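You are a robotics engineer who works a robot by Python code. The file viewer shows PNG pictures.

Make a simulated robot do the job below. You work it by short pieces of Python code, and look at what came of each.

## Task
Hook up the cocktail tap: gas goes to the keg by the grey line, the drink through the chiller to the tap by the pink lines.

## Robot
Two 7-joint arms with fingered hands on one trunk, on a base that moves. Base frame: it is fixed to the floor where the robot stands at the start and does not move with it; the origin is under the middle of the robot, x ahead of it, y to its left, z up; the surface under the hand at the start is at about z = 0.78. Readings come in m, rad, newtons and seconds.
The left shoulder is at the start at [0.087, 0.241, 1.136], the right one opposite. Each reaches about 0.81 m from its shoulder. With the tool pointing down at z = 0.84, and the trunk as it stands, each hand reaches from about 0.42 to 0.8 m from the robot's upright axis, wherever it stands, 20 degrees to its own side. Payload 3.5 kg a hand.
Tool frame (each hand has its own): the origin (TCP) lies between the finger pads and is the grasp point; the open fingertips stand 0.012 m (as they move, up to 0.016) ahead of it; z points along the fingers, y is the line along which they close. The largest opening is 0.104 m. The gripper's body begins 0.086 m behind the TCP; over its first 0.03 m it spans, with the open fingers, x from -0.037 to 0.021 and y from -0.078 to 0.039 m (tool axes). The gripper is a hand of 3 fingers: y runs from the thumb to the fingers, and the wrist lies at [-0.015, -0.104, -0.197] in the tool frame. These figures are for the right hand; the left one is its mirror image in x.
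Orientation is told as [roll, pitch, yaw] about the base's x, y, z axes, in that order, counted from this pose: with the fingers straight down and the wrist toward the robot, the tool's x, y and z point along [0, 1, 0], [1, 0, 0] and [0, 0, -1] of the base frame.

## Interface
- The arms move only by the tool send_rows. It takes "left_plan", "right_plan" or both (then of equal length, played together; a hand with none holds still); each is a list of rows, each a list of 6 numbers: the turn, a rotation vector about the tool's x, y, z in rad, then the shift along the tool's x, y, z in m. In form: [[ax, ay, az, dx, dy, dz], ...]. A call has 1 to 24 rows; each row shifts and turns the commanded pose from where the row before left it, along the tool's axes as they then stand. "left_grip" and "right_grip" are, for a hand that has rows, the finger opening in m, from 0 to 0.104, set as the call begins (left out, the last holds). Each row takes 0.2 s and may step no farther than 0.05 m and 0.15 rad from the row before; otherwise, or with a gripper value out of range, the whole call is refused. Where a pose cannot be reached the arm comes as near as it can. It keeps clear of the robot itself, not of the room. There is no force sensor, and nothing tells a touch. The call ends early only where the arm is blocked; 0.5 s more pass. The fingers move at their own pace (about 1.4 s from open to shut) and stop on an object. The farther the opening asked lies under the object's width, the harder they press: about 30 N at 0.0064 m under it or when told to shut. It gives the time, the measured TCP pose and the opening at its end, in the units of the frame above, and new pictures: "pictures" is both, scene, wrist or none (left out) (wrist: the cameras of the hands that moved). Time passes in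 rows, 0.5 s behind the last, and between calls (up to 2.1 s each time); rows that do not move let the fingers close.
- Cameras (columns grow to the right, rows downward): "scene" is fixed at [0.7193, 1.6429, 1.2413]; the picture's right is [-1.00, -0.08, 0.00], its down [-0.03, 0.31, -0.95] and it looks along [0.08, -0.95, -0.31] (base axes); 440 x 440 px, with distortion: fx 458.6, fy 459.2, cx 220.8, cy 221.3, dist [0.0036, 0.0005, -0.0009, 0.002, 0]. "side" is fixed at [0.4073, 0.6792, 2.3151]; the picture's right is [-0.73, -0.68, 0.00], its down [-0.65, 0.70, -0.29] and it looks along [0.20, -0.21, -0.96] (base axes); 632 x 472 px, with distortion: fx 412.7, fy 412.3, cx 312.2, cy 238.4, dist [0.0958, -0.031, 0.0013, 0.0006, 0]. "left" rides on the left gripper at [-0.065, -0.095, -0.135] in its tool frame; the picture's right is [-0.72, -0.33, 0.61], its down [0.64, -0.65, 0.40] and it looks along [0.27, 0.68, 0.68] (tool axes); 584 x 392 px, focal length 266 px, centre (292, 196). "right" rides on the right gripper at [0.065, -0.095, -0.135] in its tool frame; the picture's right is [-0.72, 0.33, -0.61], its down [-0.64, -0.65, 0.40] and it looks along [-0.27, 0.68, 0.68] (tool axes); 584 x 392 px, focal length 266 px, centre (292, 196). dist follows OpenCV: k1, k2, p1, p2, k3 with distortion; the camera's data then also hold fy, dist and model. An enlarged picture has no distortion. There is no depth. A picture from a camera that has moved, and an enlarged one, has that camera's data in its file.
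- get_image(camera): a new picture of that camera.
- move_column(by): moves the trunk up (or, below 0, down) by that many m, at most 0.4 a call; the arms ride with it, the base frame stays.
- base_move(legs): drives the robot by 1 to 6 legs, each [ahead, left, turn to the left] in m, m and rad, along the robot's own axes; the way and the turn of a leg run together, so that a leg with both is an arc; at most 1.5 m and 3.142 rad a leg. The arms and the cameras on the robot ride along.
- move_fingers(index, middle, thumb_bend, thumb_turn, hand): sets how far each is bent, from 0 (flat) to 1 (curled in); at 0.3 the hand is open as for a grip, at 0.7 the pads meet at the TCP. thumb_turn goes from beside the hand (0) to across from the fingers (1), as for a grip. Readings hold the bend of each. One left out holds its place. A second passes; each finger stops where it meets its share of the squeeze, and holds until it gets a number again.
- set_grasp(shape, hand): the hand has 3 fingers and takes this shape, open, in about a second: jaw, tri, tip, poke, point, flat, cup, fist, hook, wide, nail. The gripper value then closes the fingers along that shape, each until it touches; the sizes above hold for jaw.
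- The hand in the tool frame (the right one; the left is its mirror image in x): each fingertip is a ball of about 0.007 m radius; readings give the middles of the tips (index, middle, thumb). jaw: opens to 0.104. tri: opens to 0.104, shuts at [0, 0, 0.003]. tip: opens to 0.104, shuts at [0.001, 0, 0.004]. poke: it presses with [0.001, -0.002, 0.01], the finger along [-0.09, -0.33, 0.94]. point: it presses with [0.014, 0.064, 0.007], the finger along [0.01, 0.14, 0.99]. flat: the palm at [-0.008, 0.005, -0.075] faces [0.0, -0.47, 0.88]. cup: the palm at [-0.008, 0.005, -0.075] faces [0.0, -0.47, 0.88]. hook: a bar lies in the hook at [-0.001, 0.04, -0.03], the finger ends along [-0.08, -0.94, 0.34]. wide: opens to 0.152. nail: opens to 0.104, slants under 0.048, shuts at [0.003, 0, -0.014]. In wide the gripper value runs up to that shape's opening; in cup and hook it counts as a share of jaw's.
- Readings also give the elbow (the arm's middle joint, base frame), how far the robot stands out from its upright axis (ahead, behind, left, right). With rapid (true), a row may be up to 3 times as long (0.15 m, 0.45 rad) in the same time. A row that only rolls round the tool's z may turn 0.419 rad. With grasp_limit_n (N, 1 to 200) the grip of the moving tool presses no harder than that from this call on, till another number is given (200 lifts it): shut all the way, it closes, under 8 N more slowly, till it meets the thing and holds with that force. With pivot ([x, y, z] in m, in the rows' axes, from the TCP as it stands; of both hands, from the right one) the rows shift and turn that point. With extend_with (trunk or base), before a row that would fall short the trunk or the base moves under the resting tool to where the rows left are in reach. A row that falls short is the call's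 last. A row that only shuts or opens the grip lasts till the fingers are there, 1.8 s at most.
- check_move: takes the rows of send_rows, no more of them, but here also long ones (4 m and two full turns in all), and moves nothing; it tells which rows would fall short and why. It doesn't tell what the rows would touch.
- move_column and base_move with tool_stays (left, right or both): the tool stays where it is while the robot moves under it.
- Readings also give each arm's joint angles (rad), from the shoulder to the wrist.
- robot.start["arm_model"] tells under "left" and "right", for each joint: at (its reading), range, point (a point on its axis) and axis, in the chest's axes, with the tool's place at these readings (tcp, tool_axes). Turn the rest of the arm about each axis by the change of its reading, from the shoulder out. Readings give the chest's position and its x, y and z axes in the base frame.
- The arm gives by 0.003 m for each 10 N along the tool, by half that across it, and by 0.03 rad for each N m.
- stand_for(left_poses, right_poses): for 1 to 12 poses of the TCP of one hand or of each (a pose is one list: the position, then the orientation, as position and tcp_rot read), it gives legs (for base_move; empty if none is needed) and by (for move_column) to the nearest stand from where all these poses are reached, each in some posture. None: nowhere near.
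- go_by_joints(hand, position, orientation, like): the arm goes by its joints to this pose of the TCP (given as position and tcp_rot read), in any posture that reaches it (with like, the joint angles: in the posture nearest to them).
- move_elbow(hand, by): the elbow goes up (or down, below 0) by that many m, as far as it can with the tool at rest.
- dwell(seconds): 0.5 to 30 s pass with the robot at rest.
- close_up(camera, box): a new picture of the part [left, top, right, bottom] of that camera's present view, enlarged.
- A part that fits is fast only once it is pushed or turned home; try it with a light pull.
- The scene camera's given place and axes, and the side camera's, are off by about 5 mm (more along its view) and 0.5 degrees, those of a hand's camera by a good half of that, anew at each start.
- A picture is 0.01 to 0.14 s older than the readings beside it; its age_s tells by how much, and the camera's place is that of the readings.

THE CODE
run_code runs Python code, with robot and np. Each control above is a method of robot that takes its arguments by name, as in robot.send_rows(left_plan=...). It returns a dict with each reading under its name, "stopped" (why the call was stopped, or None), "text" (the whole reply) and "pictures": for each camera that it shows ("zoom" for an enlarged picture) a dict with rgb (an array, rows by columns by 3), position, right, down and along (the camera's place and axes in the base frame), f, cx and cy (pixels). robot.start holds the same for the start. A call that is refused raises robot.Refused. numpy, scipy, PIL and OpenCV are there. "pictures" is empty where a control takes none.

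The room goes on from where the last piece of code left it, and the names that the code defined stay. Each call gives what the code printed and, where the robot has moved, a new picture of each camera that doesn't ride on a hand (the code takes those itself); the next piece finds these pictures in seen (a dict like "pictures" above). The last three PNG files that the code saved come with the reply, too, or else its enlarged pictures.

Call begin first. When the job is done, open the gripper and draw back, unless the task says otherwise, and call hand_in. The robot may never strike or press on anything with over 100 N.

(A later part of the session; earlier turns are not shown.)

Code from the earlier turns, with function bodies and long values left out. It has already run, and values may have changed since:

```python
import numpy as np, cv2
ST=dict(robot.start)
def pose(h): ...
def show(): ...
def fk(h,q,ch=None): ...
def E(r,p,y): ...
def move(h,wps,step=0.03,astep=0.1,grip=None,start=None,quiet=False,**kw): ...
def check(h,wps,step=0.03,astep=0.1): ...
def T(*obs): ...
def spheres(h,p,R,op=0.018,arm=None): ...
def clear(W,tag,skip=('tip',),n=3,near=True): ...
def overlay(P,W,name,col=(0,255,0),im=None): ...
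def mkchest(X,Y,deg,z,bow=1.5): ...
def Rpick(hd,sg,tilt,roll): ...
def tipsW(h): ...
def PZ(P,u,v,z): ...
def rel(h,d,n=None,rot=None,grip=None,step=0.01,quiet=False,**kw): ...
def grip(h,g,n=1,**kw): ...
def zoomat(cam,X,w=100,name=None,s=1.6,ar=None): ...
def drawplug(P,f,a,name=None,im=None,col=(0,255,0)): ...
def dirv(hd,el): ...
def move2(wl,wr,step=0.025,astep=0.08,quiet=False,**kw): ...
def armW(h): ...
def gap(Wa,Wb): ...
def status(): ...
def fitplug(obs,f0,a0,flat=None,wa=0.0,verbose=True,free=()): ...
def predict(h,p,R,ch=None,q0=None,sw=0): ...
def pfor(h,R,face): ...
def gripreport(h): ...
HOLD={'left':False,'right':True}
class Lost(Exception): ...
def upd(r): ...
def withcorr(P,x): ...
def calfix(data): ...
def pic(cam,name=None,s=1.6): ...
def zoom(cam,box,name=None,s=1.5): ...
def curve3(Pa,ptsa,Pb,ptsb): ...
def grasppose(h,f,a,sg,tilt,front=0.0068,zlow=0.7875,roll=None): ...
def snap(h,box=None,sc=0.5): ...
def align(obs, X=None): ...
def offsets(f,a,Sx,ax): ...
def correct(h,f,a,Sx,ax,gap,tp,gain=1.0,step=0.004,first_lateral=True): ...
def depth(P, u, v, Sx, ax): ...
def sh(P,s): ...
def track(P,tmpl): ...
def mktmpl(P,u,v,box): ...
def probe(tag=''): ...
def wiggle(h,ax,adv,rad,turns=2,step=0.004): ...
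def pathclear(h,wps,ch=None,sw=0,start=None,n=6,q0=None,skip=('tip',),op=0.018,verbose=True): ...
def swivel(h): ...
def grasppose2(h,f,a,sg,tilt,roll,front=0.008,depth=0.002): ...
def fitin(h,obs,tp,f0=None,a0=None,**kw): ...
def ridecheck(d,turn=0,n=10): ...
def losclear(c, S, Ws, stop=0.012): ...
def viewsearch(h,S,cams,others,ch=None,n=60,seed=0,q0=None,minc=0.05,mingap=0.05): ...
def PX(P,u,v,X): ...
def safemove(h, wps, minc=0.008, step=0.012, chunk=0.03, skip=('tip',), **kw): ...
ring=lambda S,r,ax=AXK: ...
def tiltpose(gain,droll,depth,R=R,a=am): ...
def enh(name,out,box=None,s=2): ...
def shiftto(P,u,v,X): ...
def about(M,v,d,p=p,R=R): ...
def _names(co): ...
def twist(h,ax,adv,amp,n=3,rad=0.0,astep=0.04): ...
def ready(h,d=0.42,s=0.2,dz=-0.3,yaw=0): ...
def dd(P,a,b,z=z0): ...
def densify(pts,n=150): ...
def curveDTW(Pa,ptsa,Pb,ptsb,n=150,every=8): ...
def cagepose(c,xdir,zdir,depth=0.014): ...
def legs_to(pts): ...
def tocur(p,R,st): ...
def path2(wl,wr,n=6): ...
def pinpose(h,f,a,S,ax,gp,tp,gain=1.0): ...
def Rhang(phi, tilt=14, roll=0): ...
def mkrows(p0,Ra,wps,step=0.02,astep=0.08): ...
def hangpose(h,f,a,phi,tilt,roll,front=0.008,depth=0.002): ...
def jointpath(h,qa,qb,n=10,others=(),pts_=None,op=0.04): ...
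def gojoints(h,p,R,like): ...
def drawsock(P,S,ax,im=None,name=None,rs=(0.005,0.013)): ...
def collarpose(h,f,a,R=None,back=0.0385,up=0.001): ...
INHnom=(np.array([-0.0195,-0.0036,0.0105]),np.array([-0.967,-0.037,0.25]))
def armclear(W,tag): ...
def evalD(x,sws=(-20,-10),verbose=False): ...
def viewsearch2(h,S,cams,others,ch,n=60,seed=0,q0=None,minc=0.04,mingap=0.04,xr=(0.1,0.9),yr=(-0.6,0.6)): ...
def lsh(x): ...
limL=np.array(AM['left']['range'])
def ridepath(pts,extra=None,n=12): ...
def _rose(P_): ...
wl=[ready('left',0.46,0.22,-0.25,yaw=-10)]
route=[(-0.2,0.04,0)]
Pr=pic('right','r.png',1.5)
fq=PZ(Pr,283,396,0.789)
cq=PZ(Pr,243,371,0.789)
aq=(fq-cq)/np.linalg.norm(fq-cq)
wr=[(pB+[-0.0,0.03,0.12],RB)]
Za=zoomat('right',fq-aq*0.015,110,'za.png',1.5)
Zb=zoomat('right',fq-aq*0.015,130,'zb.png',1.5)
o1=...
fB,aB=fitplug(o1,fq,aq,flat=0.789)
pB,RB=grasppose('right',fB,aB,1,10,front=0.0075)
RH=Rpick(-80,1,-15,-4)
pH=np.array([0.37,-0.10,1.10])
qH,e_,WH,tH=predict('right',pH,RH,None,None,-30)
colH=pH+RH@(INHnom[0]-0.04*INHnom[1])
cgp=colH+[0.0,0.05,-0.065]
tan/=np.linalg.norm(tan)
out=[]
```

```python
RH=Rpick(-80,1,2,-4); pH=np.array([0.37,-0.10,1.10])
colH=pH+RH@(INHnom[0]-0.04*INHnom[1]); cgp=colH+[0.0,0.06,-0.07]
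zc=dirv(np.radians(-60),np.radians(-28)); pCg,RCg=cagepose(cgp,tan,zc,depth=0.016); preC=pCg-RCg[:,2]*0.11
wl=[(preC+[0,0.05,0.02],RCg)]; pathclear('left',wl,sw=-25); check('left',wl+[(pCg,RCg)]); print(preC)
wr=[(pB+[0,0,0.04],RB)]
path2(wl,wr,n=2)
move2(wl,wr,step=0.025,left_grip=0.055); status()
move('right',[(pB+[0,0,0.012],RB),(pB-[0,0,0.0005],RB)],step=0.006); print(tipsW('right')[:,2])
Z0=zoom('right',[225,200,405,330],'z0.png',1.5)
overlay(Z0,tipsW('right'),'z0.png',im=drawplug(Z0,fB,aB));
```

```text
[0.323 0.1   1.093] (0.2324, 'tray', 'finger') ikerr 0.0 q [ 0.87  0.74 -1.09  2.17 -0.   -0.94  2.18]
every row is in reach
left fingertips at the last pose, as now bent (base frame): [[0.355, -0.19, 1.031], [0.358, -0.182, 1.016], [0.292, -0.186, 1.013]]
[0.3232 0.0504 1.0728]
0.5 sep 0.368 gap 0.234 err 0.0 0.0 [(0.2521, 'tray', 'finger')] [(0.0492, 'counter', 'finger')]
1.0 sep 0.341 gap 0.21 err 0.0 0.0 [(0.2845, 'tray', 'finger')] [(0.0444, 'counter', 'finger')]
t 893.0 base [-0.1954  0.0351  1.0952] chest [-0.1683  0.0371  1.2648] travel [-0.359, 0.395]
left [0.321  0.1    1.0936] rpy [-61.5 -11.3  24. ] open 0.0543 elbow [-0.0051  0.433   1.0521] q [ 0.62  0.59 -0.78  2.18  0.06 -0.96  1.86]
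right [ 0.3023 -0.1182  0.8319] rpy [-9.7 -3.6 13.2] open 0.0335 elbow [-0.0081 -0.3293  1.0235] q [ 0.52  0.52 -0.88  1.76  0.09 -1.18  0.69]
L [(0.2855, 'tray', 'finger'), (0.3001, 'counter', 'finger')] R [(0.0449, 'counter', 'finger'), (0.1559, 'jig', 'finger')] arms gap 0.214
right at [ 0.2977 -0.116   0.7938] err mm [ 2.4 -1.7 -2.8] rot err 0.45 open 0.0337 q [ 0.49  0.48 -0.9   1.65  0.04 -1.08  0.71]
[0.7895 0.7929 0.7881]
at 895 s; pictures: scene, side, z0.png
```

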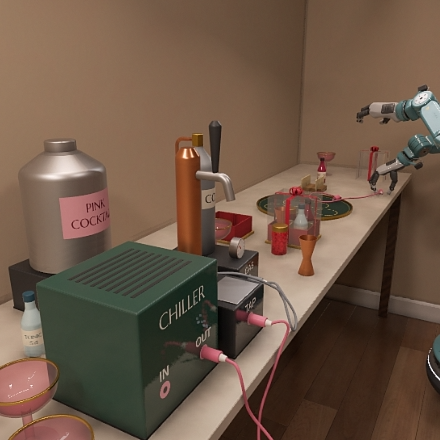

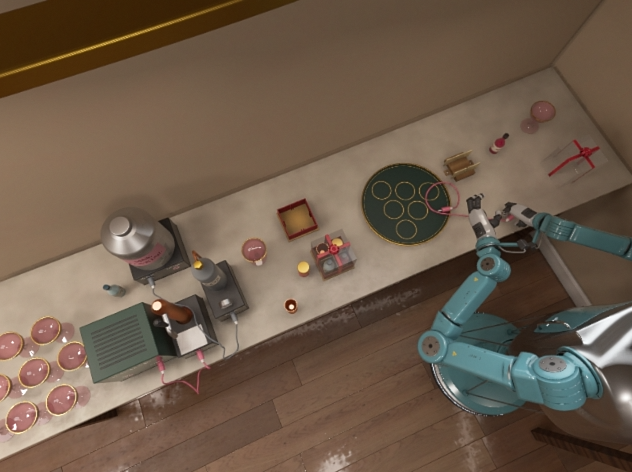

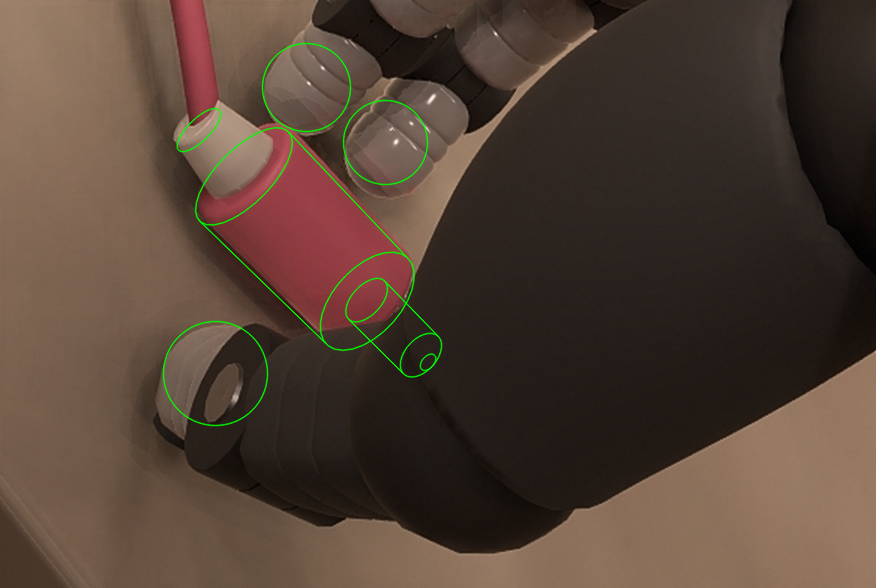

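```python
rel('right',aB*0.001,n=1,quiet=True); grip('right',0.0,n=1,grasp_limit_n=10); grip('right',0.0,n=1); HOLD['right']=True
Z0=zoom('right',[225,200,405,330],'z0.png',1.5)
p0_,R0_=pose('right')
move('right',[(p0_+[0.005,0.005,0.04],R0_),(np.array([0.35,-0.09,0.95]),R0_),(pH,RH)],step=0.025); status()
Za=zoom('right',[225,200,405,330],None,1.5); Pl=pic('left','l.png',1.5); Pr=pic('right','r.png',1.5); Zs2=zoomat('scene',cgp,100,'zs.png',1.5)
```

```text
right open 0.0116 tips [[0.0057, 0.0119, 0.0043], [-0.0113, 0.0088, 0.0041], [-0.0005, -0.0191, 0.003]] bend [0.66, 0.68, 0.62, 1.0]
right open 0.0106 tips [[0.0059, 0.0102, 0.0049], [-0.0113, 0.0088, 0.0041], [-0.0013, -0.0185, 0.0036]] bend [0.67, 0.69, 0.63, 1.0]
right at [ 0.3706 -0.1     1.0959] err mm [-0.6 -0.   4.1] rot err 0.47 open 0.0106 q [ 1.04  0.39 -0.63  1.8   0.52 -1.72  0.55]
L [(0.2856, 'tray', 'finger'), (0.3002, 'counter', 'finger')] R [(0.2486, 'giftR', 'elbow'), (0.2749, 'rose', 'finger')] arms gap 0.163
at 901 s; pictures: scene, side, l.png, r.png, zs.png
```

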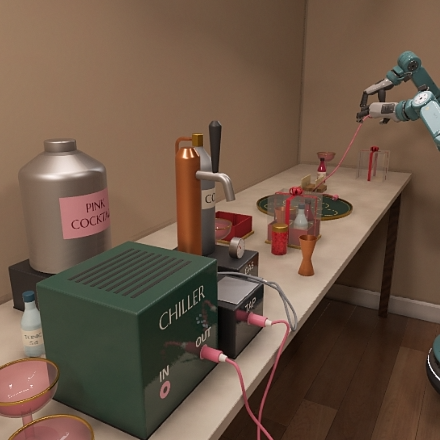

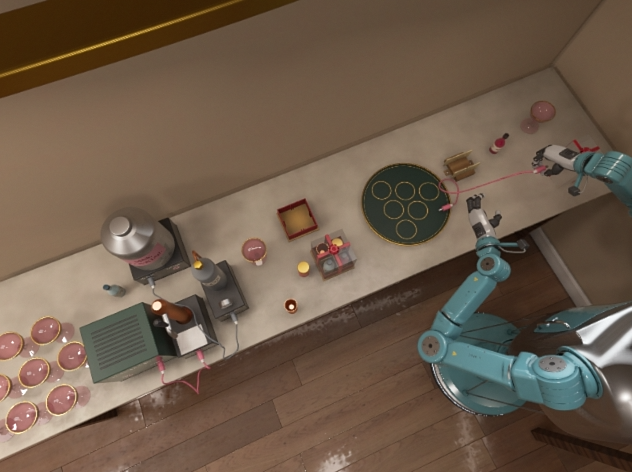

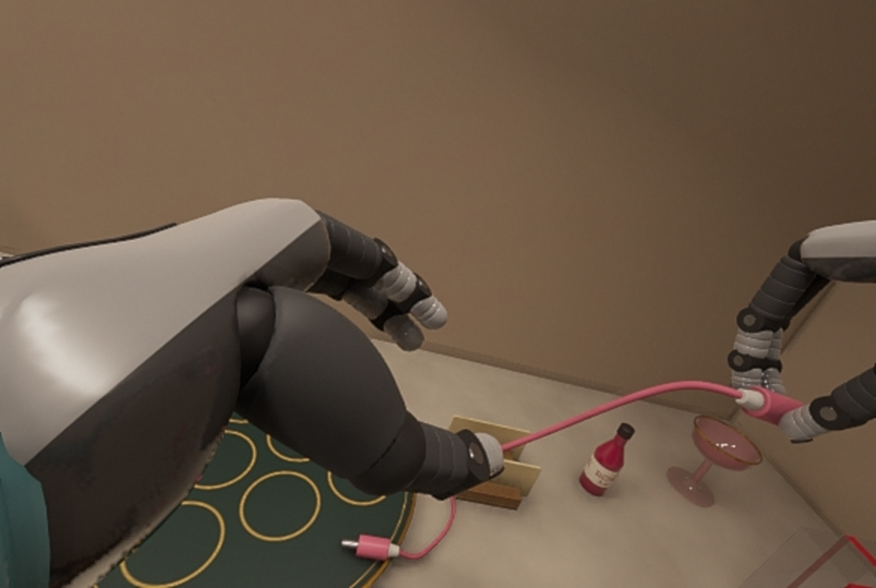

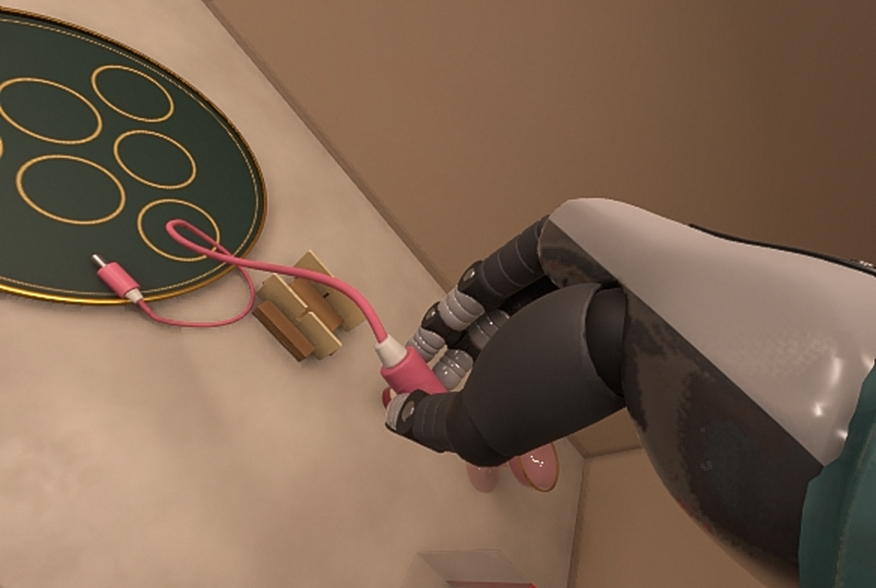

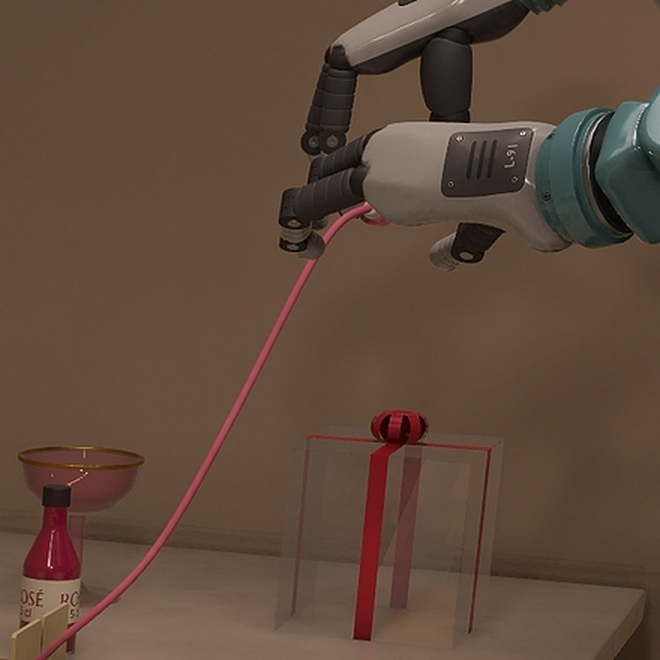

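```python
cl=np.array([(741,397),(720,389),(698,385),(675,385),(650,391),(620,402),(590,413),(560,425),(530,437),(505,448)],float)
cr=np.array([(384,339),(375,320),(362,301),(345,287),(322,277),(295,271),(265,267),(235,261),(210,254),(190,245),(176,235)],float)
def densify(c,n=200):
    s=np.r_[0,np.cumsum(np.linalg.norm(np.diff(c,axis=0),axis=1))]; t=np.linspace(0,s[-1],n); return np.c_[np.interp(t,s,c[:,0]),np.interp(t,s,c[:,1])]
crd=densify(cr); Q=[]
for u,v in cl:
    best=min(((T((Pl,u,v),(Pr,a_,b_))) for a_,b_ in crd),key=lambda r:r[1].sum()); Q.append(best[0]); print(best)
Q=np.array(Q); s=np.r_[0,np.cumsum(np.linalg.norm(np.diff(Q,axis=0),axis=1))]; print(s.round(3))
```

```text
(array([ 0.3619, -0.0753,  1.0973]), array([1.1, 1.1]))
(array([ 0.3684, -0.0689,  1.0944]), array([0., 0.]))
(array([ 0.3737, -0.0601,  1.0907]), array([0., 0.]))
(array([ 0.3786, -0.0514,  1.0841]), array([0., 0.]))
(array([ 0.3961, -0.0537,  1.0653]), array([0., 0.]))
(array([ 0.4322, -0.0668,  1.027 ]), array([0., 0.]))
(array([ 0.4757, -0.0794,  0.9779]), array([0., 0.]))
(array([ 0.3973, -0.008 ,  1.0197]), array([0., 0.]))
(array([0.4025, 0.0055, 0.9986]), array([0., 0.]))
(array([ 0.8076, -0.1825,  0.5952]), array([0.4, 0.4]))
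[0.    0.01  0.021 0.033 0.058 0.113 0.179 0.293 0.319 0.921]
at 901 s; pictures: none, as the robot has not moved
```

```python
cs=densify(np.array([(368,207),(345,218),(328,237),(310,270),(290,305),(265,355),(240,405),(215,452),(190,497),(165,538),(140,570),(110,600)],float),400)
for nm,Pc,cc in (('L',Pl,cl),('R',Pr,cr[1:9])):
    Q=[]
    for u,v in cc:
        best=min(((T((Pc,u,v),(Zs2,a_,b_))) for a_,b_ in cs),key=lambda r:r[1].sum()); Q.append(best[0]); print(nm,best)
    Q=np.array(Q); s=np.r_[0,np.cumsum(np.linalg.norm(np.diff(Q,axis=0),axis=1))]; print(s.round(3))
    if nm=='L': QL=Q
print(pose('right')[0]+pose('right')[1]@(INHnom[0]-0.04*INHnom[1]))
```

```text
L (array([ 0.3671, -0.0826,  1.0933]), array([0., 0.]))
L (array([ 0.3751, -0.0765,  1.0898]), array([0.9, 0.9]))
L (array([ 0.3682, -0.0551,  1.0927]), array([0.8, 0.8]))
L (array([ 0.3697, -0.0431,  1.0892]), array([0., 0.]))
L (array([ 0.3768, -0.0372,  1.077 ]), array([0.1, 0.1]))
L (array([ 0.3832, -0.0285,  1.0597]), array([0., 0.]))
L (array([ 0.39  , -0.0186,  1.0412]), array([0.1, 0.1]))
L (array([ 0.3964, -0.0073,  1.0206]), array([0.1, 0.1]))
L (array([0.4035, 0.0049, 0.9976]), array([0., 0.]))
L (array([0.4115, 0.0151, 0.9744]), array([0., 0.]))
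[0.    0.011 0.033 0.046 0.061 0.082 0.104 0.128 0.155 0.182]
R (array([ 0.3735, -0.0682,  1.0893]), array([0.1, 0.1]))
R (array([ 0.3717, -0.0581,  1.0913]), array([1.3, 1.3]))
R (array([ 0.3696, -0.0489,  1.0919]), array([1., 1.]))
R (array([ 0.3764, -0.0389,  1.0788]), array([0., 0.]))
R (array([ 0.3836, -0.0275,  1.0586]), array([0., 0.]))
R (array([ 0.3941, -0.0128,  1.0287]), array([0., 0.]))
R (array([0.4032, 0.0051, 0.9983]), array([0., 0.]))
R (array([0.4119, 0.0236, 0.97  ]), array([0., 0.]))
[0.    0.01  0.02  0.038 0.062 0.097 0.133 0.168]
[ 0.3652 -0.0815  1.0944]
at 901 s; pictures: none, as the robot has not moved
```

```python
cgp=np.array([0.390,-0.0186,1.041]); tan=np.array([0.29,0.47,-0.83]); tan/=np.linalg.norm(tan)
pCg,RCg=cagepose(cgp,tan,dirv(np.radians(-60),np.radians(-22)),depth=0.015)
wl=[(pCg-RCg[:,2]*0.06,RCg),(pCg,RCg)]; check('left',wl)
W,tag=spheres('left',pCg,RCg,op=0.055); print('gap',gap(W,armW('right')[0]))
move('left',wl,step=0.02); status(); print(ST['right_opening'])
Za=zoom('left',[200,170,420,330],'za.png',1.5); overlay(Za,np.c_[QL[3:9],np.full(6,0.0025)],'za.png'); Zb=zoom('right',[90,120,330,280],'zb.png',1.5)
print((RCg.T@(QL[4:9]-pose('left')[0]).T).T)
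```

```text
every row is in reach
left fingertips at the last pose, as now bent (base frame): [[0.378, -0.201, 1.053], [0.386, -0.195, 1.04], [0.32, -0.191, 1.018]]
gap 0.06824288187488714
left at [ 0.399  -0.0297  1.0352] err mm [-2.  -0.9  0.2] rot err 0.26 open 0.0543 q [ 0.63  0.12 -0.82  1.49 -0.44 -0.39  1.82]
L [(0.2128, 'jig', 'finger'), (0.2174, 'counter', 'wrist')] R [(0.2505, 'giftR', 'elbow'), (0.2752, 'rose', 'finger')] arms gap 0.067
0.0117
[[-0.0435 -0.0019 -0.02  ]
 [-0.0233 -0.0019 -0.0175]
 [-0.0013 -0.0018 -0.0154]
 [ 0.023  -0.0026 -0.0137]
 [ 0.0499 -0.0036 -0.0116]]
at 904 s; pictures: scene, side, za.png, zb.png
```

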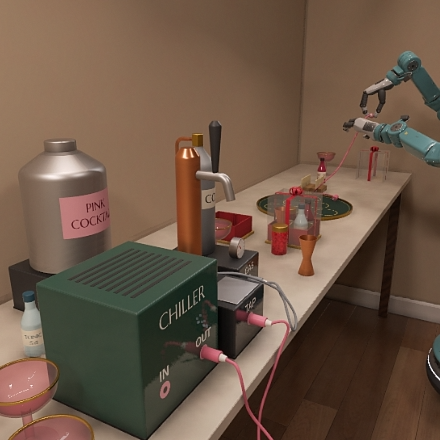

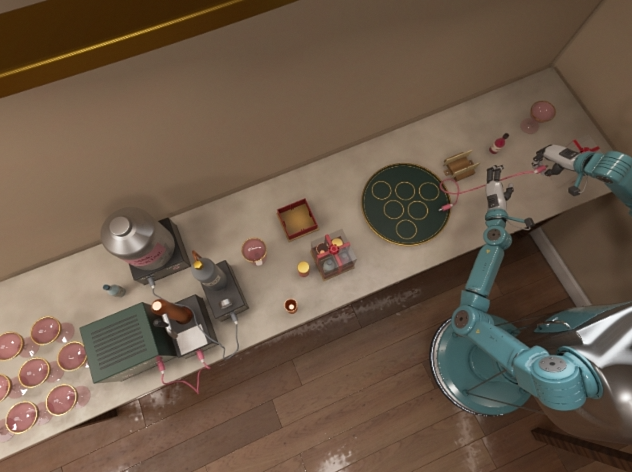

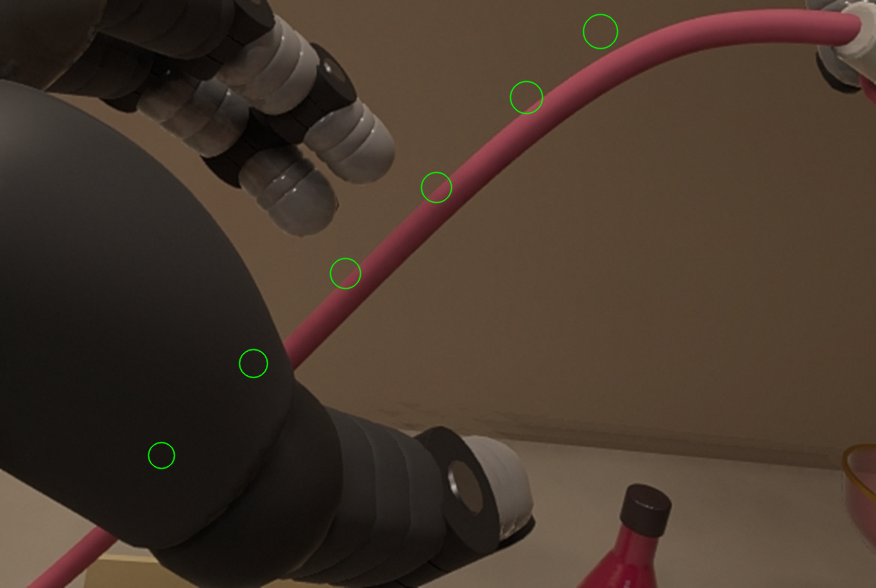

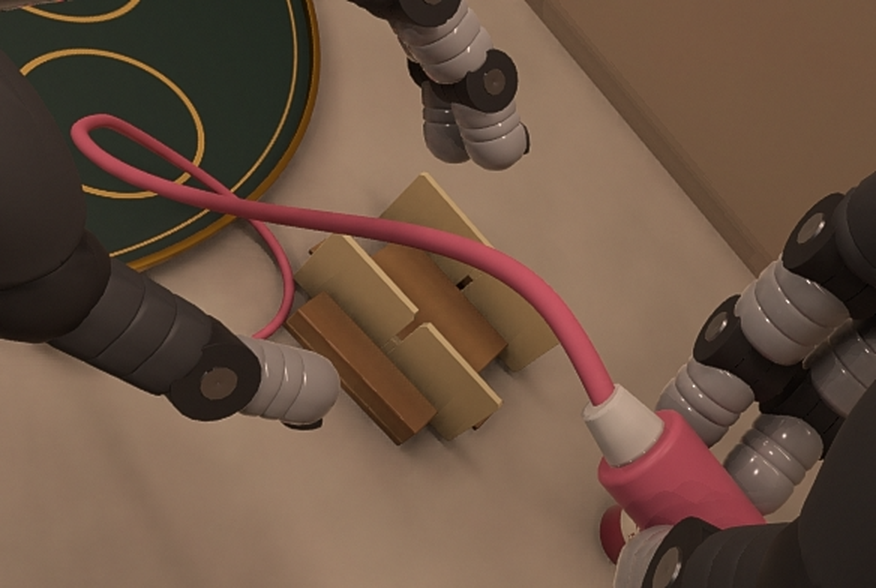

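```python
rel('left',RCg[:,2]*0.003,n=1,quiet=True); grip('left',0.0,n=1,grasp_limit_n=8); grip('left',0.0,n=1); print(ST['right_opening'])
Za=zoom('left',[200,170,420,330],'za.png',1.5); Zb=zoom('right',[90,120,330,280],'zb.png',1.5); Zs2=zoomat('scene',cgp,74,'zs.png',1.5)
```

```text
left open 0.0 tips [[-0.0053, 0.0049, 0.004], [0.0107, 0.0029, 0.0043], [-0.0004, -0.0052, 0.0032]] bend [0.7, 0.71, 0.7, 1.0]
left open 0.0 tips [[-0.0062, 0.0041, 0.005], [0.0113, 0.0004, 0.0036], [-0.0001, -0.003, 0.0033]] bend [0.7, 0.72, 0.7, 1.0]
0.0111
at 907 s; pictures: scene, side, za.png, zb.png, zs.png
```

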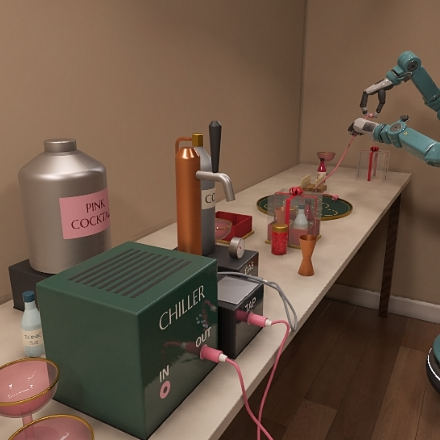

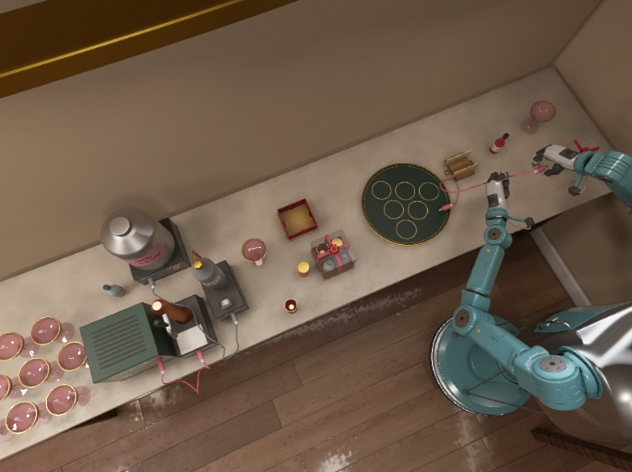

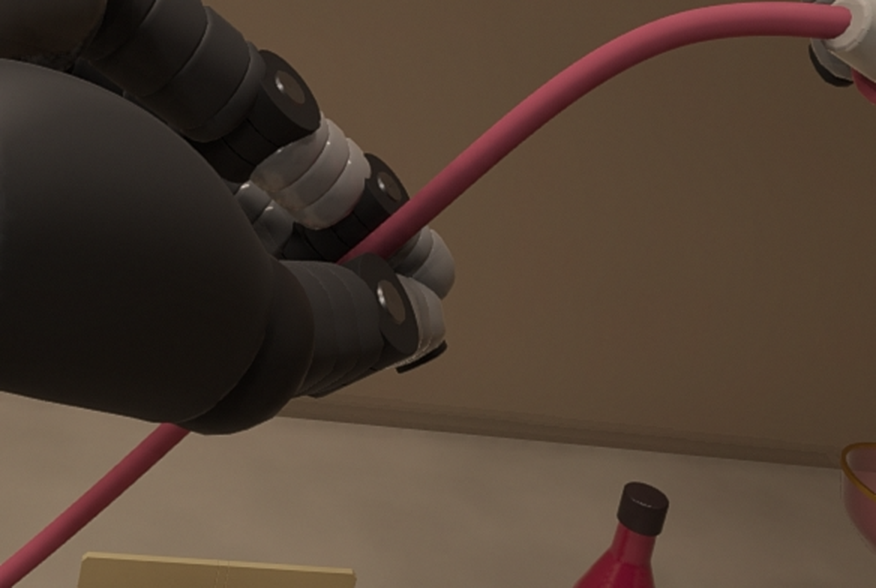

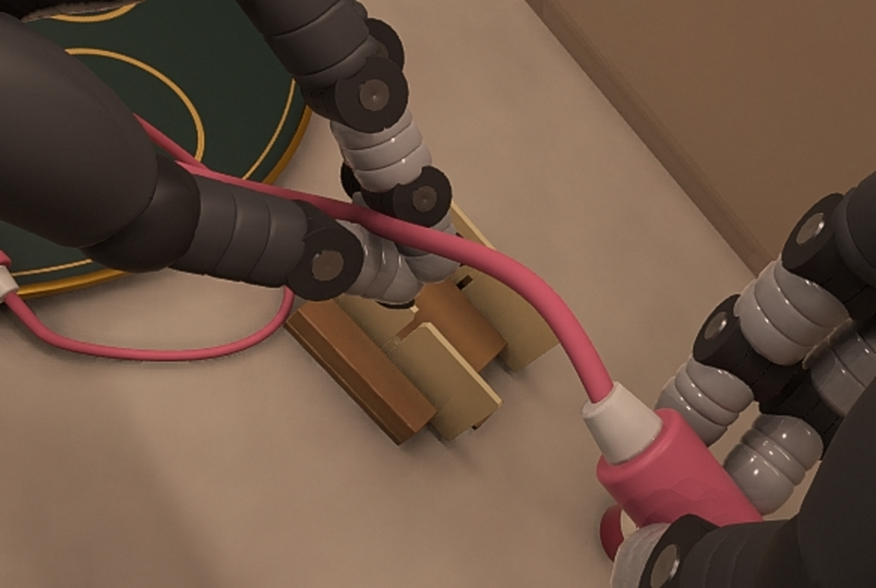

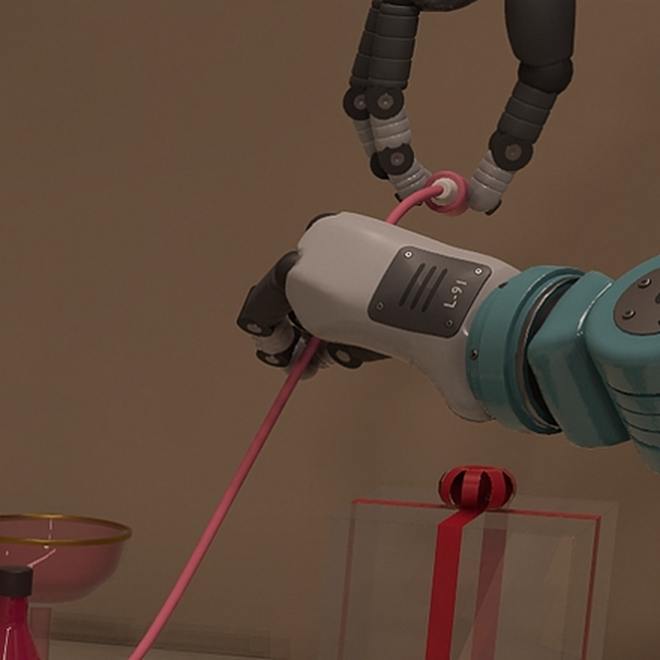

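```python
pC2,RC2=cagepose(np.array([0.395,-0.01,1.075]),np.array([-0.25,0.85,-0.45]),dirv(np.radians(-65),np.radians(-58)),depth=0.008)
RH2=Rpick(-80,1,-35,-4); colT=np.array([0.385,-0.07,1.025]); pH2=colT-RH2@(INHnom[0]-0.04*INHnom[1]); print(pH2,pC2)
path2([(pC2,RC2)],[(pH2,RH2)],n=4); t1=check('left',[(pC2,RC2)]); t2=check('right',[(pH2,RH2)])
if 'every row' in t1 and 'every row' in t2:
    move2([(pC2,RC2)],[(pH2,RH2)],step=0.012,astep=0.07); status()
    Za=zoom('left',[200,170,420,330],'za.png',1.5); Zb=pic('right','zb.png',1.5); Zs2=zoomat('scene',cgp,74,'zs.png',1.5)
```

```text
[ 0.3906 -0.0853  1.0146] [ 0.3968 -0.0138  1.0682]
0.25 sep 0.082 gap 0.052 err 0.0 0.0 [(0.2168, 'jig', 'finger')] [(0.215, 'wallR', 'elbow')]
0.5 sep 0.073 gap 0.042 err 0.0 0.0 [(0.2245, 'jig', 'finger')] [(0.2044, 'wallR', 'elbow')]
0.75 sep 0.076 gap 0.046 err 0.0 0.0 [(0.2325, 'jig', 'finger')] [(0.1987, 'wallR', 'elbow')]
1.0 sep 0.09 gap 0.06 err 0.0 0.0 [(0.2409, 'jig', 'finger')] [(0.1908, 'jig', 'finger')]
every row is in reach
left fingertips at the last pose, as now bent (base frame): [[0.357, -0.184, 1.069], [0.356, -0.169, 1.061], [0.351, -0.178, 1.066]]
every row is in reach
right fingertips at the last pose, as now bent (base frame): [[0.332, -0.232, 1.017], [0.327, -0.246, 1.006], [0.302, -0.232, 1.011]]
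t 909.7 base [-0.1953  0.035   1.0952] chest [-0.169  0.04   1.265] travel [-0.359, 0.395]
left [ 0.3955 -0.0141  1.0686] rpy [-31.7  -4.2  18.5] open 0.0 elbow [0.1129 0.2841 1.1203] q [ 1.11  0.08 -0.98  1.52  0.29 -1.38  1.53]
right [ 0.3884 -0.0854  1.0153] rpy [35.4 -3.8  9.4] open 0.0109 elbow [ 0.0476 -0.3001  1.0497] q [ 0.72  0.37 -0.3   1.56  0.92 -1.22  0.39]
L [(0.2418, 'jig', 'finger'), (0.2704, 'tray', 'finger')] R [(0.1923, 'jig', 'finger'), (0.2076, 'rose', 'finger')] arms gap 0.06
at 910 s; pictures: scene, side, za.png, zb.png, zs.png
```

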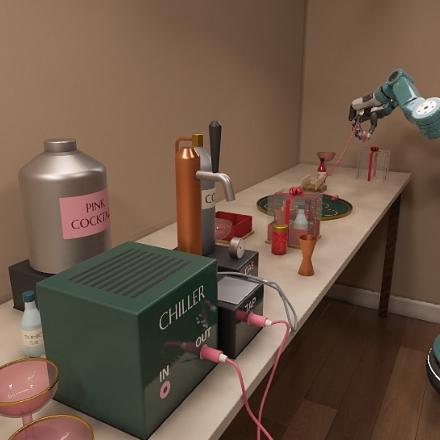

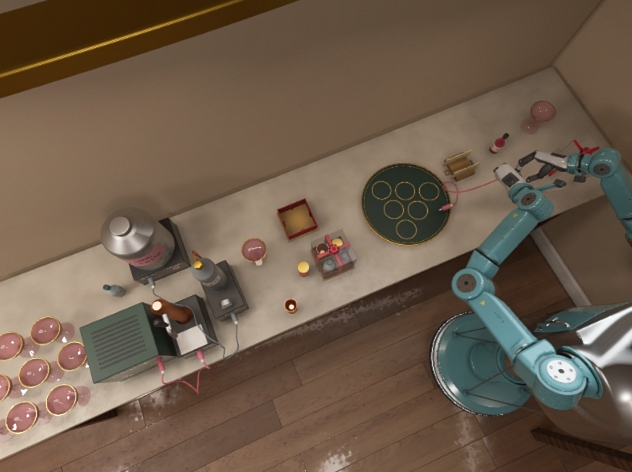

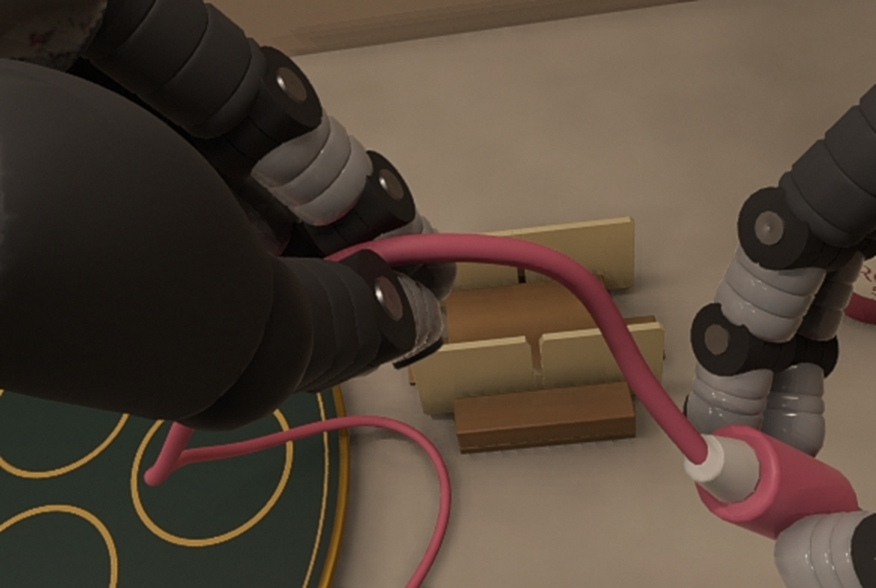

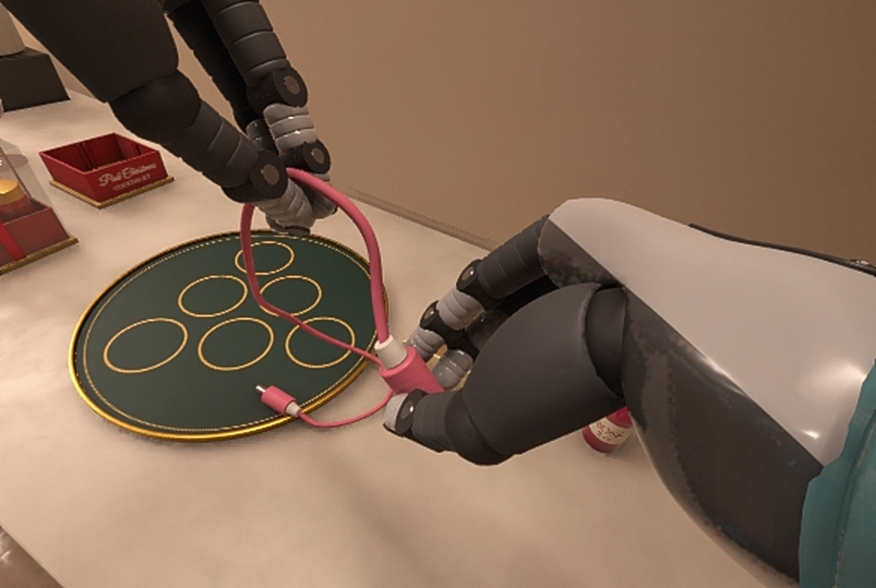

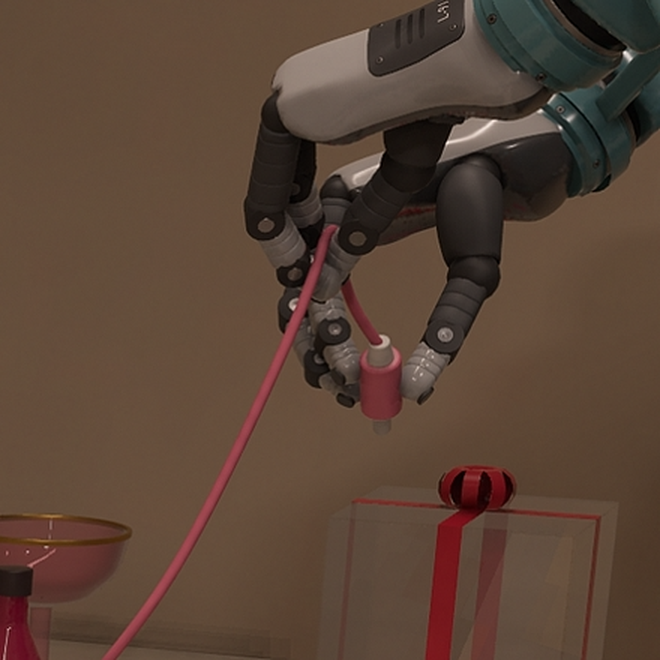

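```python
HOLD['right']=False
grip('right',0.047); p0_,R0_=pose('right')
move('right',[(p0_-R0_[:,2]*0.05,R0_),(np.array([0.27,-0.2,1.03]),E(0,0,10))],step=0.025); status()
Zb=pic('right','zb.png',1.5)
for X,z in ((-0.12,1.33),(-0.12,1.38),(-0.16,1.33)):
    ch=mkchest(X,0.04,0,z,bow=3)
    ql,el,Wl,tl=predict('left',np.array([0.39,0.03,1.44]),RC2,ch,[1.5,0.3,-1.0,1.5,0.3,-1.5,1.2],-25); print('L',X,z,ql.round(2),round(el,4))
    for phi in (45,60):
        p_,R_,app_=hangpose('right',np.array([0.385,0.05,0.905]),np.array([0,0,-1.]),phi,16,-4,depth=0.002)
        q,err,W,tag=predict('right',p_,R_,ch,[.5,.2,-1.2,1.0,1.4,.6,.65],-35); print('R',z,phi,q.round(2),round(err,4),clear(W,tag,n=2))
```

```text
right open 0.0461 tips [[0.0065, 0.0304, 0.0036], [-0.0106, 0.03, 0.0045], [-0.0003, -0.0319, 0.0032]] bend [0.52, 0.52, 0.53, 1.0]
right at [ 0.2688 -0.2004  1.0308] err mm [ 1.2  0.4 -0.8] rot err 0.4 open 0.0461 q [ 0.61  0.75 -0.38  2.19  0.71 -1.64  0.55]
L [(0.2417, 'jig', 'finger'), (0.2703, 'tray', 'finger')] R [(0.1807, 'wallR', 'elbow'), (0.1987, 'giftR', 'finger')] arms gap 0.142
L -0.12 1.33 [ 1.82  0.17 -0.9   1.52  0.94 -1.8   1.58] 0.0
R 1.33 45 [ 0.62  0.21 -1.49  1.34  2.29  1.15  0.09] 0.0 [(0.1238, 'tray', 'finger'), (0.1243, 'jig', 'finger')]
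R 1.33 60 [ 0.56  0.34 -1.34  1.39  2.16  0.76  0.06] 0.0 [(0.1191, 'jig', 'finger'), (0.1212, 'tray', 'finger')]
L -0.12 1.38 [ 1.71  0.22 -0.93  1.66  0.89 -1.77  1.65] 0.0
R 1.38 45 [ 0.58  0.12 -1.51  1.07  2.18  1.08  0.28] 0.0 [(0.1238, 'tray', 'finger'), (0.1243, 'jig', 'finger')]
R 1.38 60 [ 0.53  0.24 -1.36  1.13  1.94  0.72  0.32] 0.0 [(0.1191, 'jig', 'finger'), (0.1212, 'tray', 'finger')]
L -0.16 1.33 [ 1.84  0.15 -0.93  1.35  0.92 -1.68  1.48] 0.0
R 1.33 45 [ 0.65  0.16 -1.42  1.19  2.29  1.03  0.11] 0.0 [(0.1238, 'tray', 'finger'), (0.1243, 'jig', 'finger')]
R 1.33 60 [ 0.61  0.27 -1.28  1.23  2.14  0.65  0.11] 0.0 [(0.1191, 'jig', 'finger'), (0.1212, 'tray', 'finger')]
at 914 s; pictures: scene, side, zb.png
```

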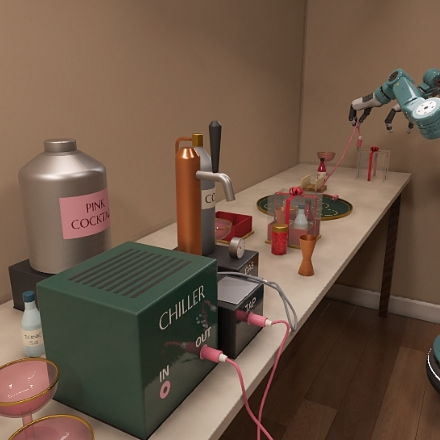

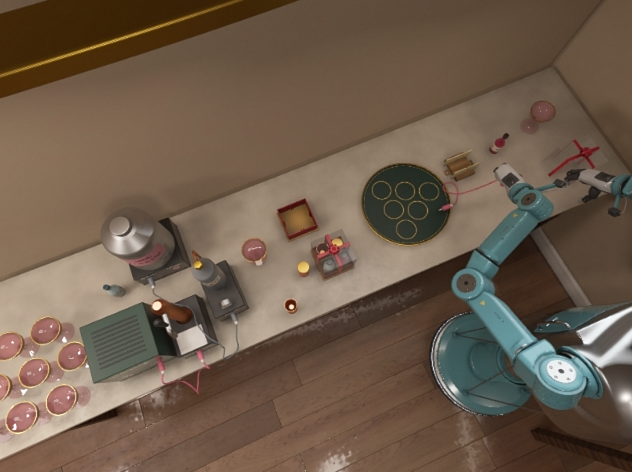

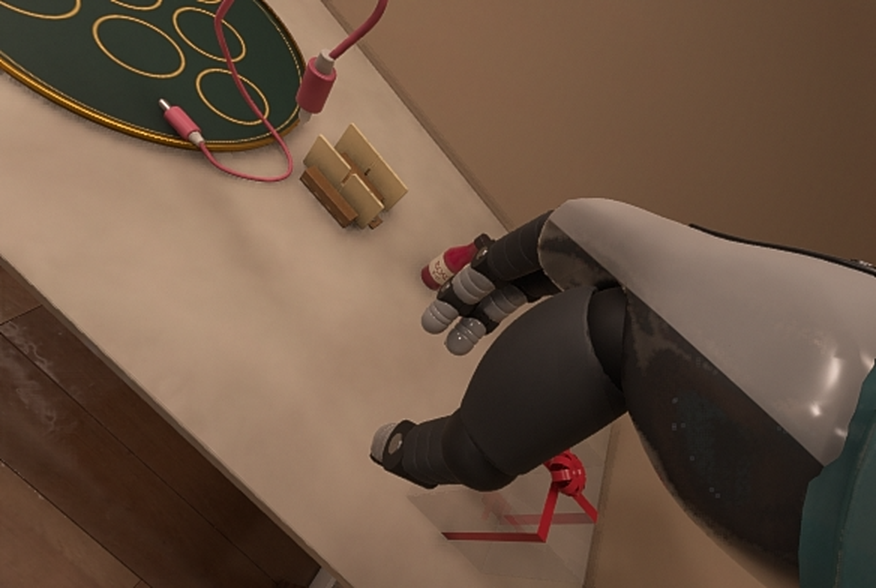

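```python
r=upd(robot.base_move(legs=legs_to([(-0.14,0.06,1.1)]))); r=upd(robot.move_column(by=0.09)); show()
wl=[(np.array([0.42,0.07,1.28]),RC2),(np.array([0.415,0.07,1.44]),RC2)]; t=check('left',wl)
if 'every row' in t:
    move('left',wl[:1],step=0.015); move('left',wl[1:],step=0.01); status()
Zs2=zoom('scene',[280,20,440,230],'zs.png',1.5); Za=zoom('left',[200,170,420,330],'za.png',1.5); Zb=pic('right','zb.png',1.5)
```

```text
t 919.3 base [-0.1418  0.0641  0.9233] chest [-0.1294  0.0625  1.3557] travel [-0.449, 0.305]
left [0.4508 0.0092 1.1568] rpy [-31.7  -4.2  18.3] open 0.0 elbow [0.1133 0.2347 1.1675] q [ 0.84 -0.19 -0.56  1.44 -0.02 -1.38  1.12]
right [ 0.3238 -0.1751  1.121 ] rpy [ 0.2  0.1 10.3] open 0.0461 elbow [ 0.0475 -0.3683  1.1742] q [ 0.61  0.74 -0.41  2.12  0.71 -1.62  0.53]
every row is in reach
left fingertips at the last pose, as now bent (base frame): [[0.409, -0.114, 1.442], [0.407, -0.098, 1.433], [0.404, -0.106, 1.439]]
left at [0.4197 0.0696 1.2812] err mm [ 0.3  0.4 -1.2] rot err 0.17 open 0.0 q [ 1.28  0.22 -0.87  1.71  0.56 -1.6   1.49]
left at [0.4136 0.0709 1.4395] err mm [ 1.4 -0.9  0.5] rot err 0.17 open 0.0 q [ 1.78  0.21 -0.96  1.42  0.94 -1.64  1.49]
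L [(0.3748, 'wall', 'finger'), (0.4887, 'gift', 'elbow')] R [(0.2067, 'wallR', 'elbow'), (0.2744, 'giftR', 'finger')] arms gap 0.293
at 927 s; pictures: scene, side, zs.png, za.png, zb.png
```

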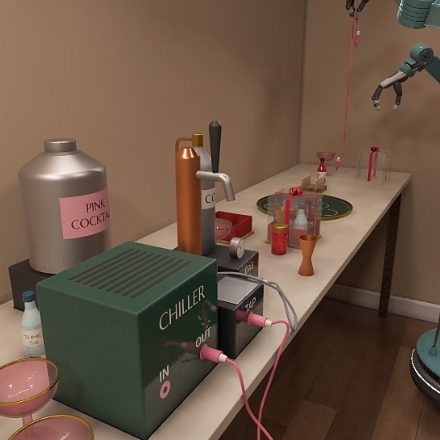

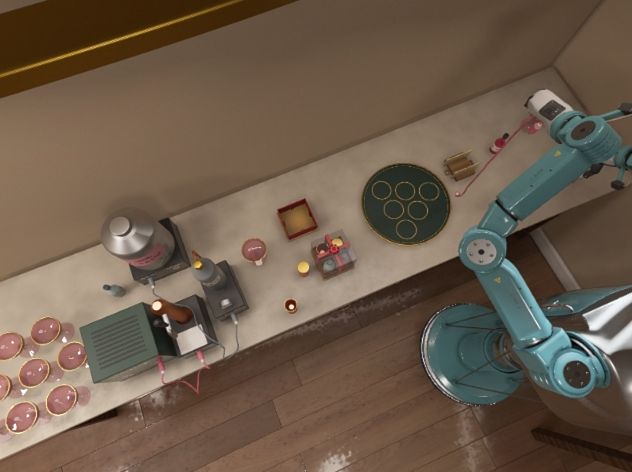

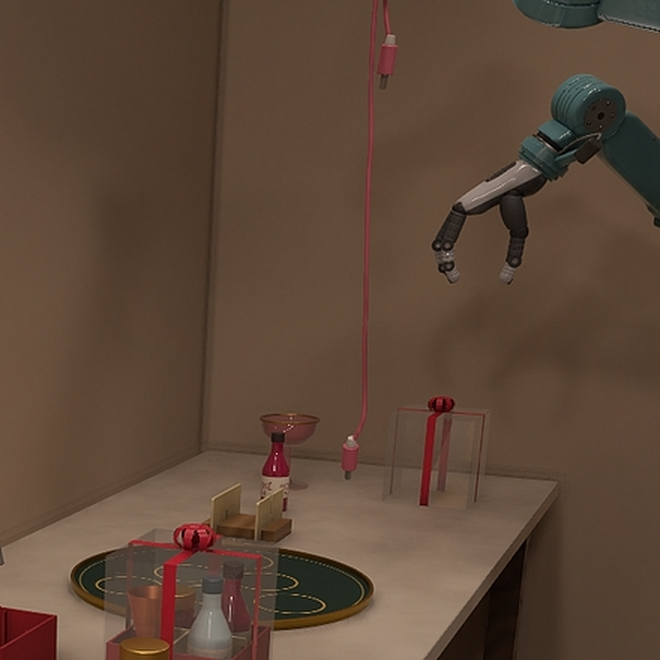

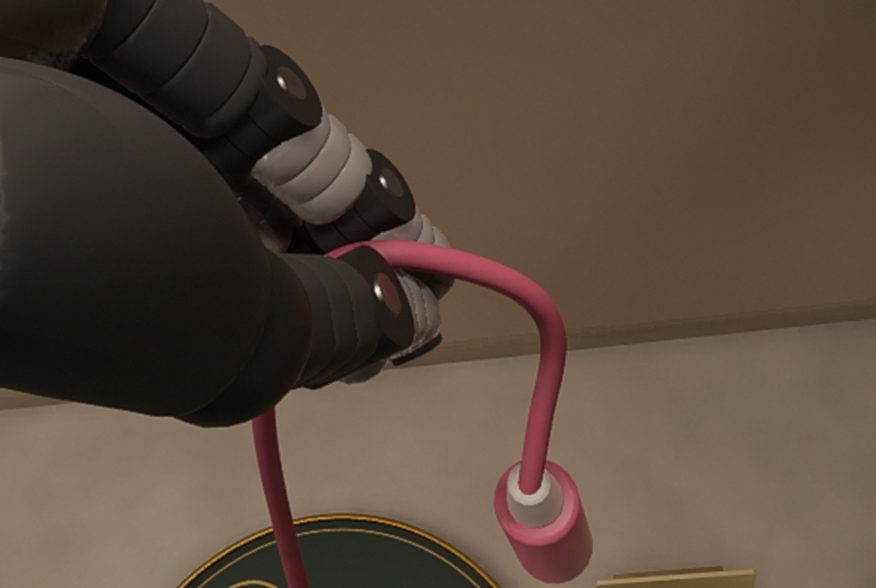

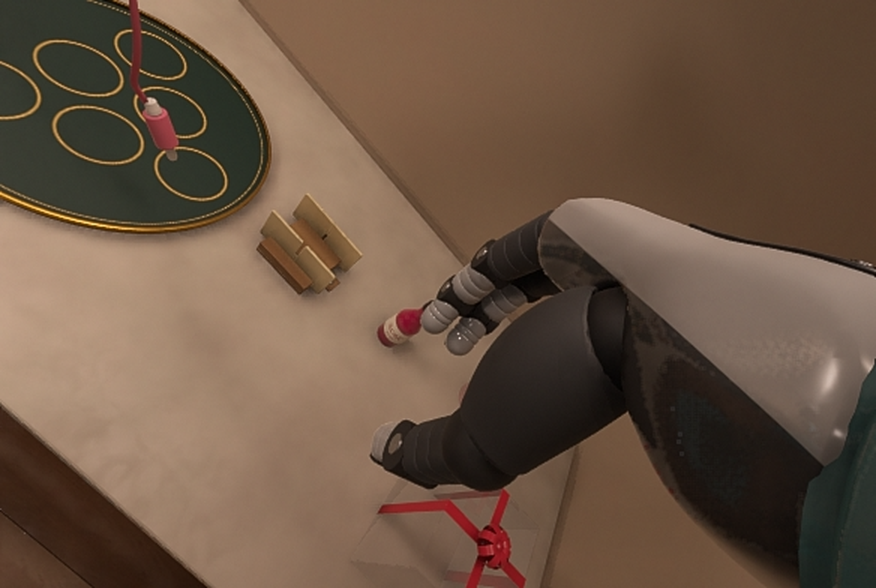

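```python
print(T((Zb,168,148),(Zs2,348,468)))
move('left',[(np.array([0.385,0.04,1.44]),RC2)],step=0.006)
fE=np.array([0.385,0.062,0.925])
pG,RG,appG=hangpose('right',fE,np.array([0,0,-1.]),58,16,-4,depth=0.002)
pre=pG-appG*0.12+[-0.02,-0.01,0.03]
qb,err,W,tag=predict('right',pre,RG,None,[.5,.3,-1.2,1.4,2.0,.7,.1],-35); print(qb.round(2),err)
Wdang=np.array([[fE[0],fE[1],z,0.012] for z in np.arange(0.9,1.44,0.01)])
jointpath('right',ST['right_joint angles'],qb,n=6,others=(armW('left')[0],Wdang))
```

```text
(array([0.4191, 0.07  , 0.9156]), array([15.9, 15.9]))
left at [0.387  0.0402 1.4423] err mm [-2.  -0.2 -2.3] rot err 0.27 open 0.0 q [ 1.83  0.17 -1.02  1.48  0.98 -1.67  1.62]
[ 0.11  0.68 -0.92  1.84  2.08  0.63 -0.07] 1.1280895995710458e-06
0.0 [ 0.325 -0.176  1.121] [(0.2064, 'wallR', 'elbow')] [np.float64(0.26), np.float64(0.198)] plugdir [ 0.17 -0.95 -0.24]
0.17 [ 0.306 -0.084  1.09 ] [(0.2107, 'wallR', 'elbow')] [np.float64(0.274), np.float64(0.114)] plugdir [ 0.41 -0.76 -0.49]
0.33 [ 0.281 -0.011  1.086] [(0.2151, 'wallR', 'elbow')] [np.float64(0.271), np.float64(0.071)] plugdir [ 0.49 -0.49 -0.72]
0.5 [0.271 0.03  1.096] [(0.2196, 'wallR', 'elbow')] [np.float64(0.273), np.float64(0.058)] plugdir [ 0.45 -0.24 -0.86]
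0.67 [0.283 0.034 1.093] [(0.2241, 'wallR', 'elbow')] [np.float64(0.294), np.float64(0.05)] plugdir [ 0.34 -0.07 -0.94]
0.83 [0.303 0.004 1.055] [(0.2286, 'wallR', 'elbow')] [np.float64(0.353), np.float64(0.063)] plugdir [ 0.2  -0.01 -0.98]
1.0 [ 0.301 -0.05   0.975] [(0.1751, 'counter', 'tip')] [np.float64(0.371), np.float64(0.118)] plugdir [-0.02 -0.03 -1.  ]
at 931 s; pictures: scene, side
```

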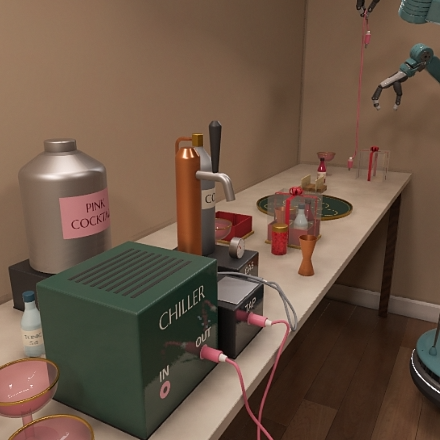

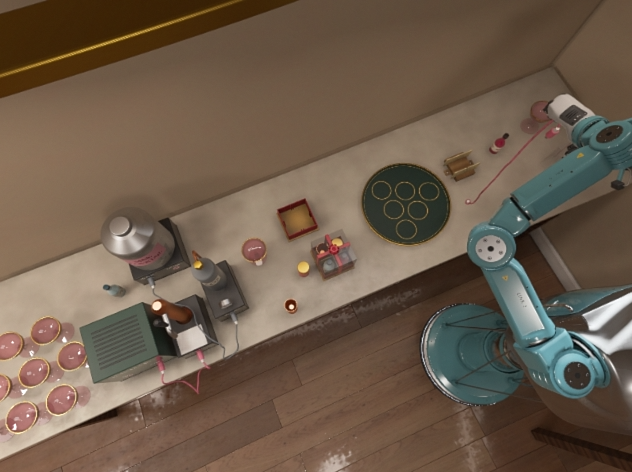

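```python
r=gojoints('right',pre,RG,qb); status(); print(swivel('right'))
Za=zoomat('right',fE+[0,0,0.01],130,'za.png',1.5); upd(robot.dwell(seconds=0.5)); Zb=zoomat('right',fE+[0,0,0.01],130,'zb.png',1.5); Zc=zoomat('left',fE+[0,0,0.02],100,'zc.png',1.5)
```

```text
None [ 0.3002 -0.0505  0.9741] 0.21 [ 0.09  0.67 -0.9   1.83  2.07  0.61 -0.07] 0.046
L [(0.4015, 'wall', 'finger'), (0.5038, 'gift', 'elbow')] R [(0.1749, 'counter', 'finger'), (0.2162, 'jig', 'finger')] arms gap 0.371
(np.float64(0.0018501035675285416), -36)
at 939 s; pictures: scene, side, za.png, zb.png, zc.png
```

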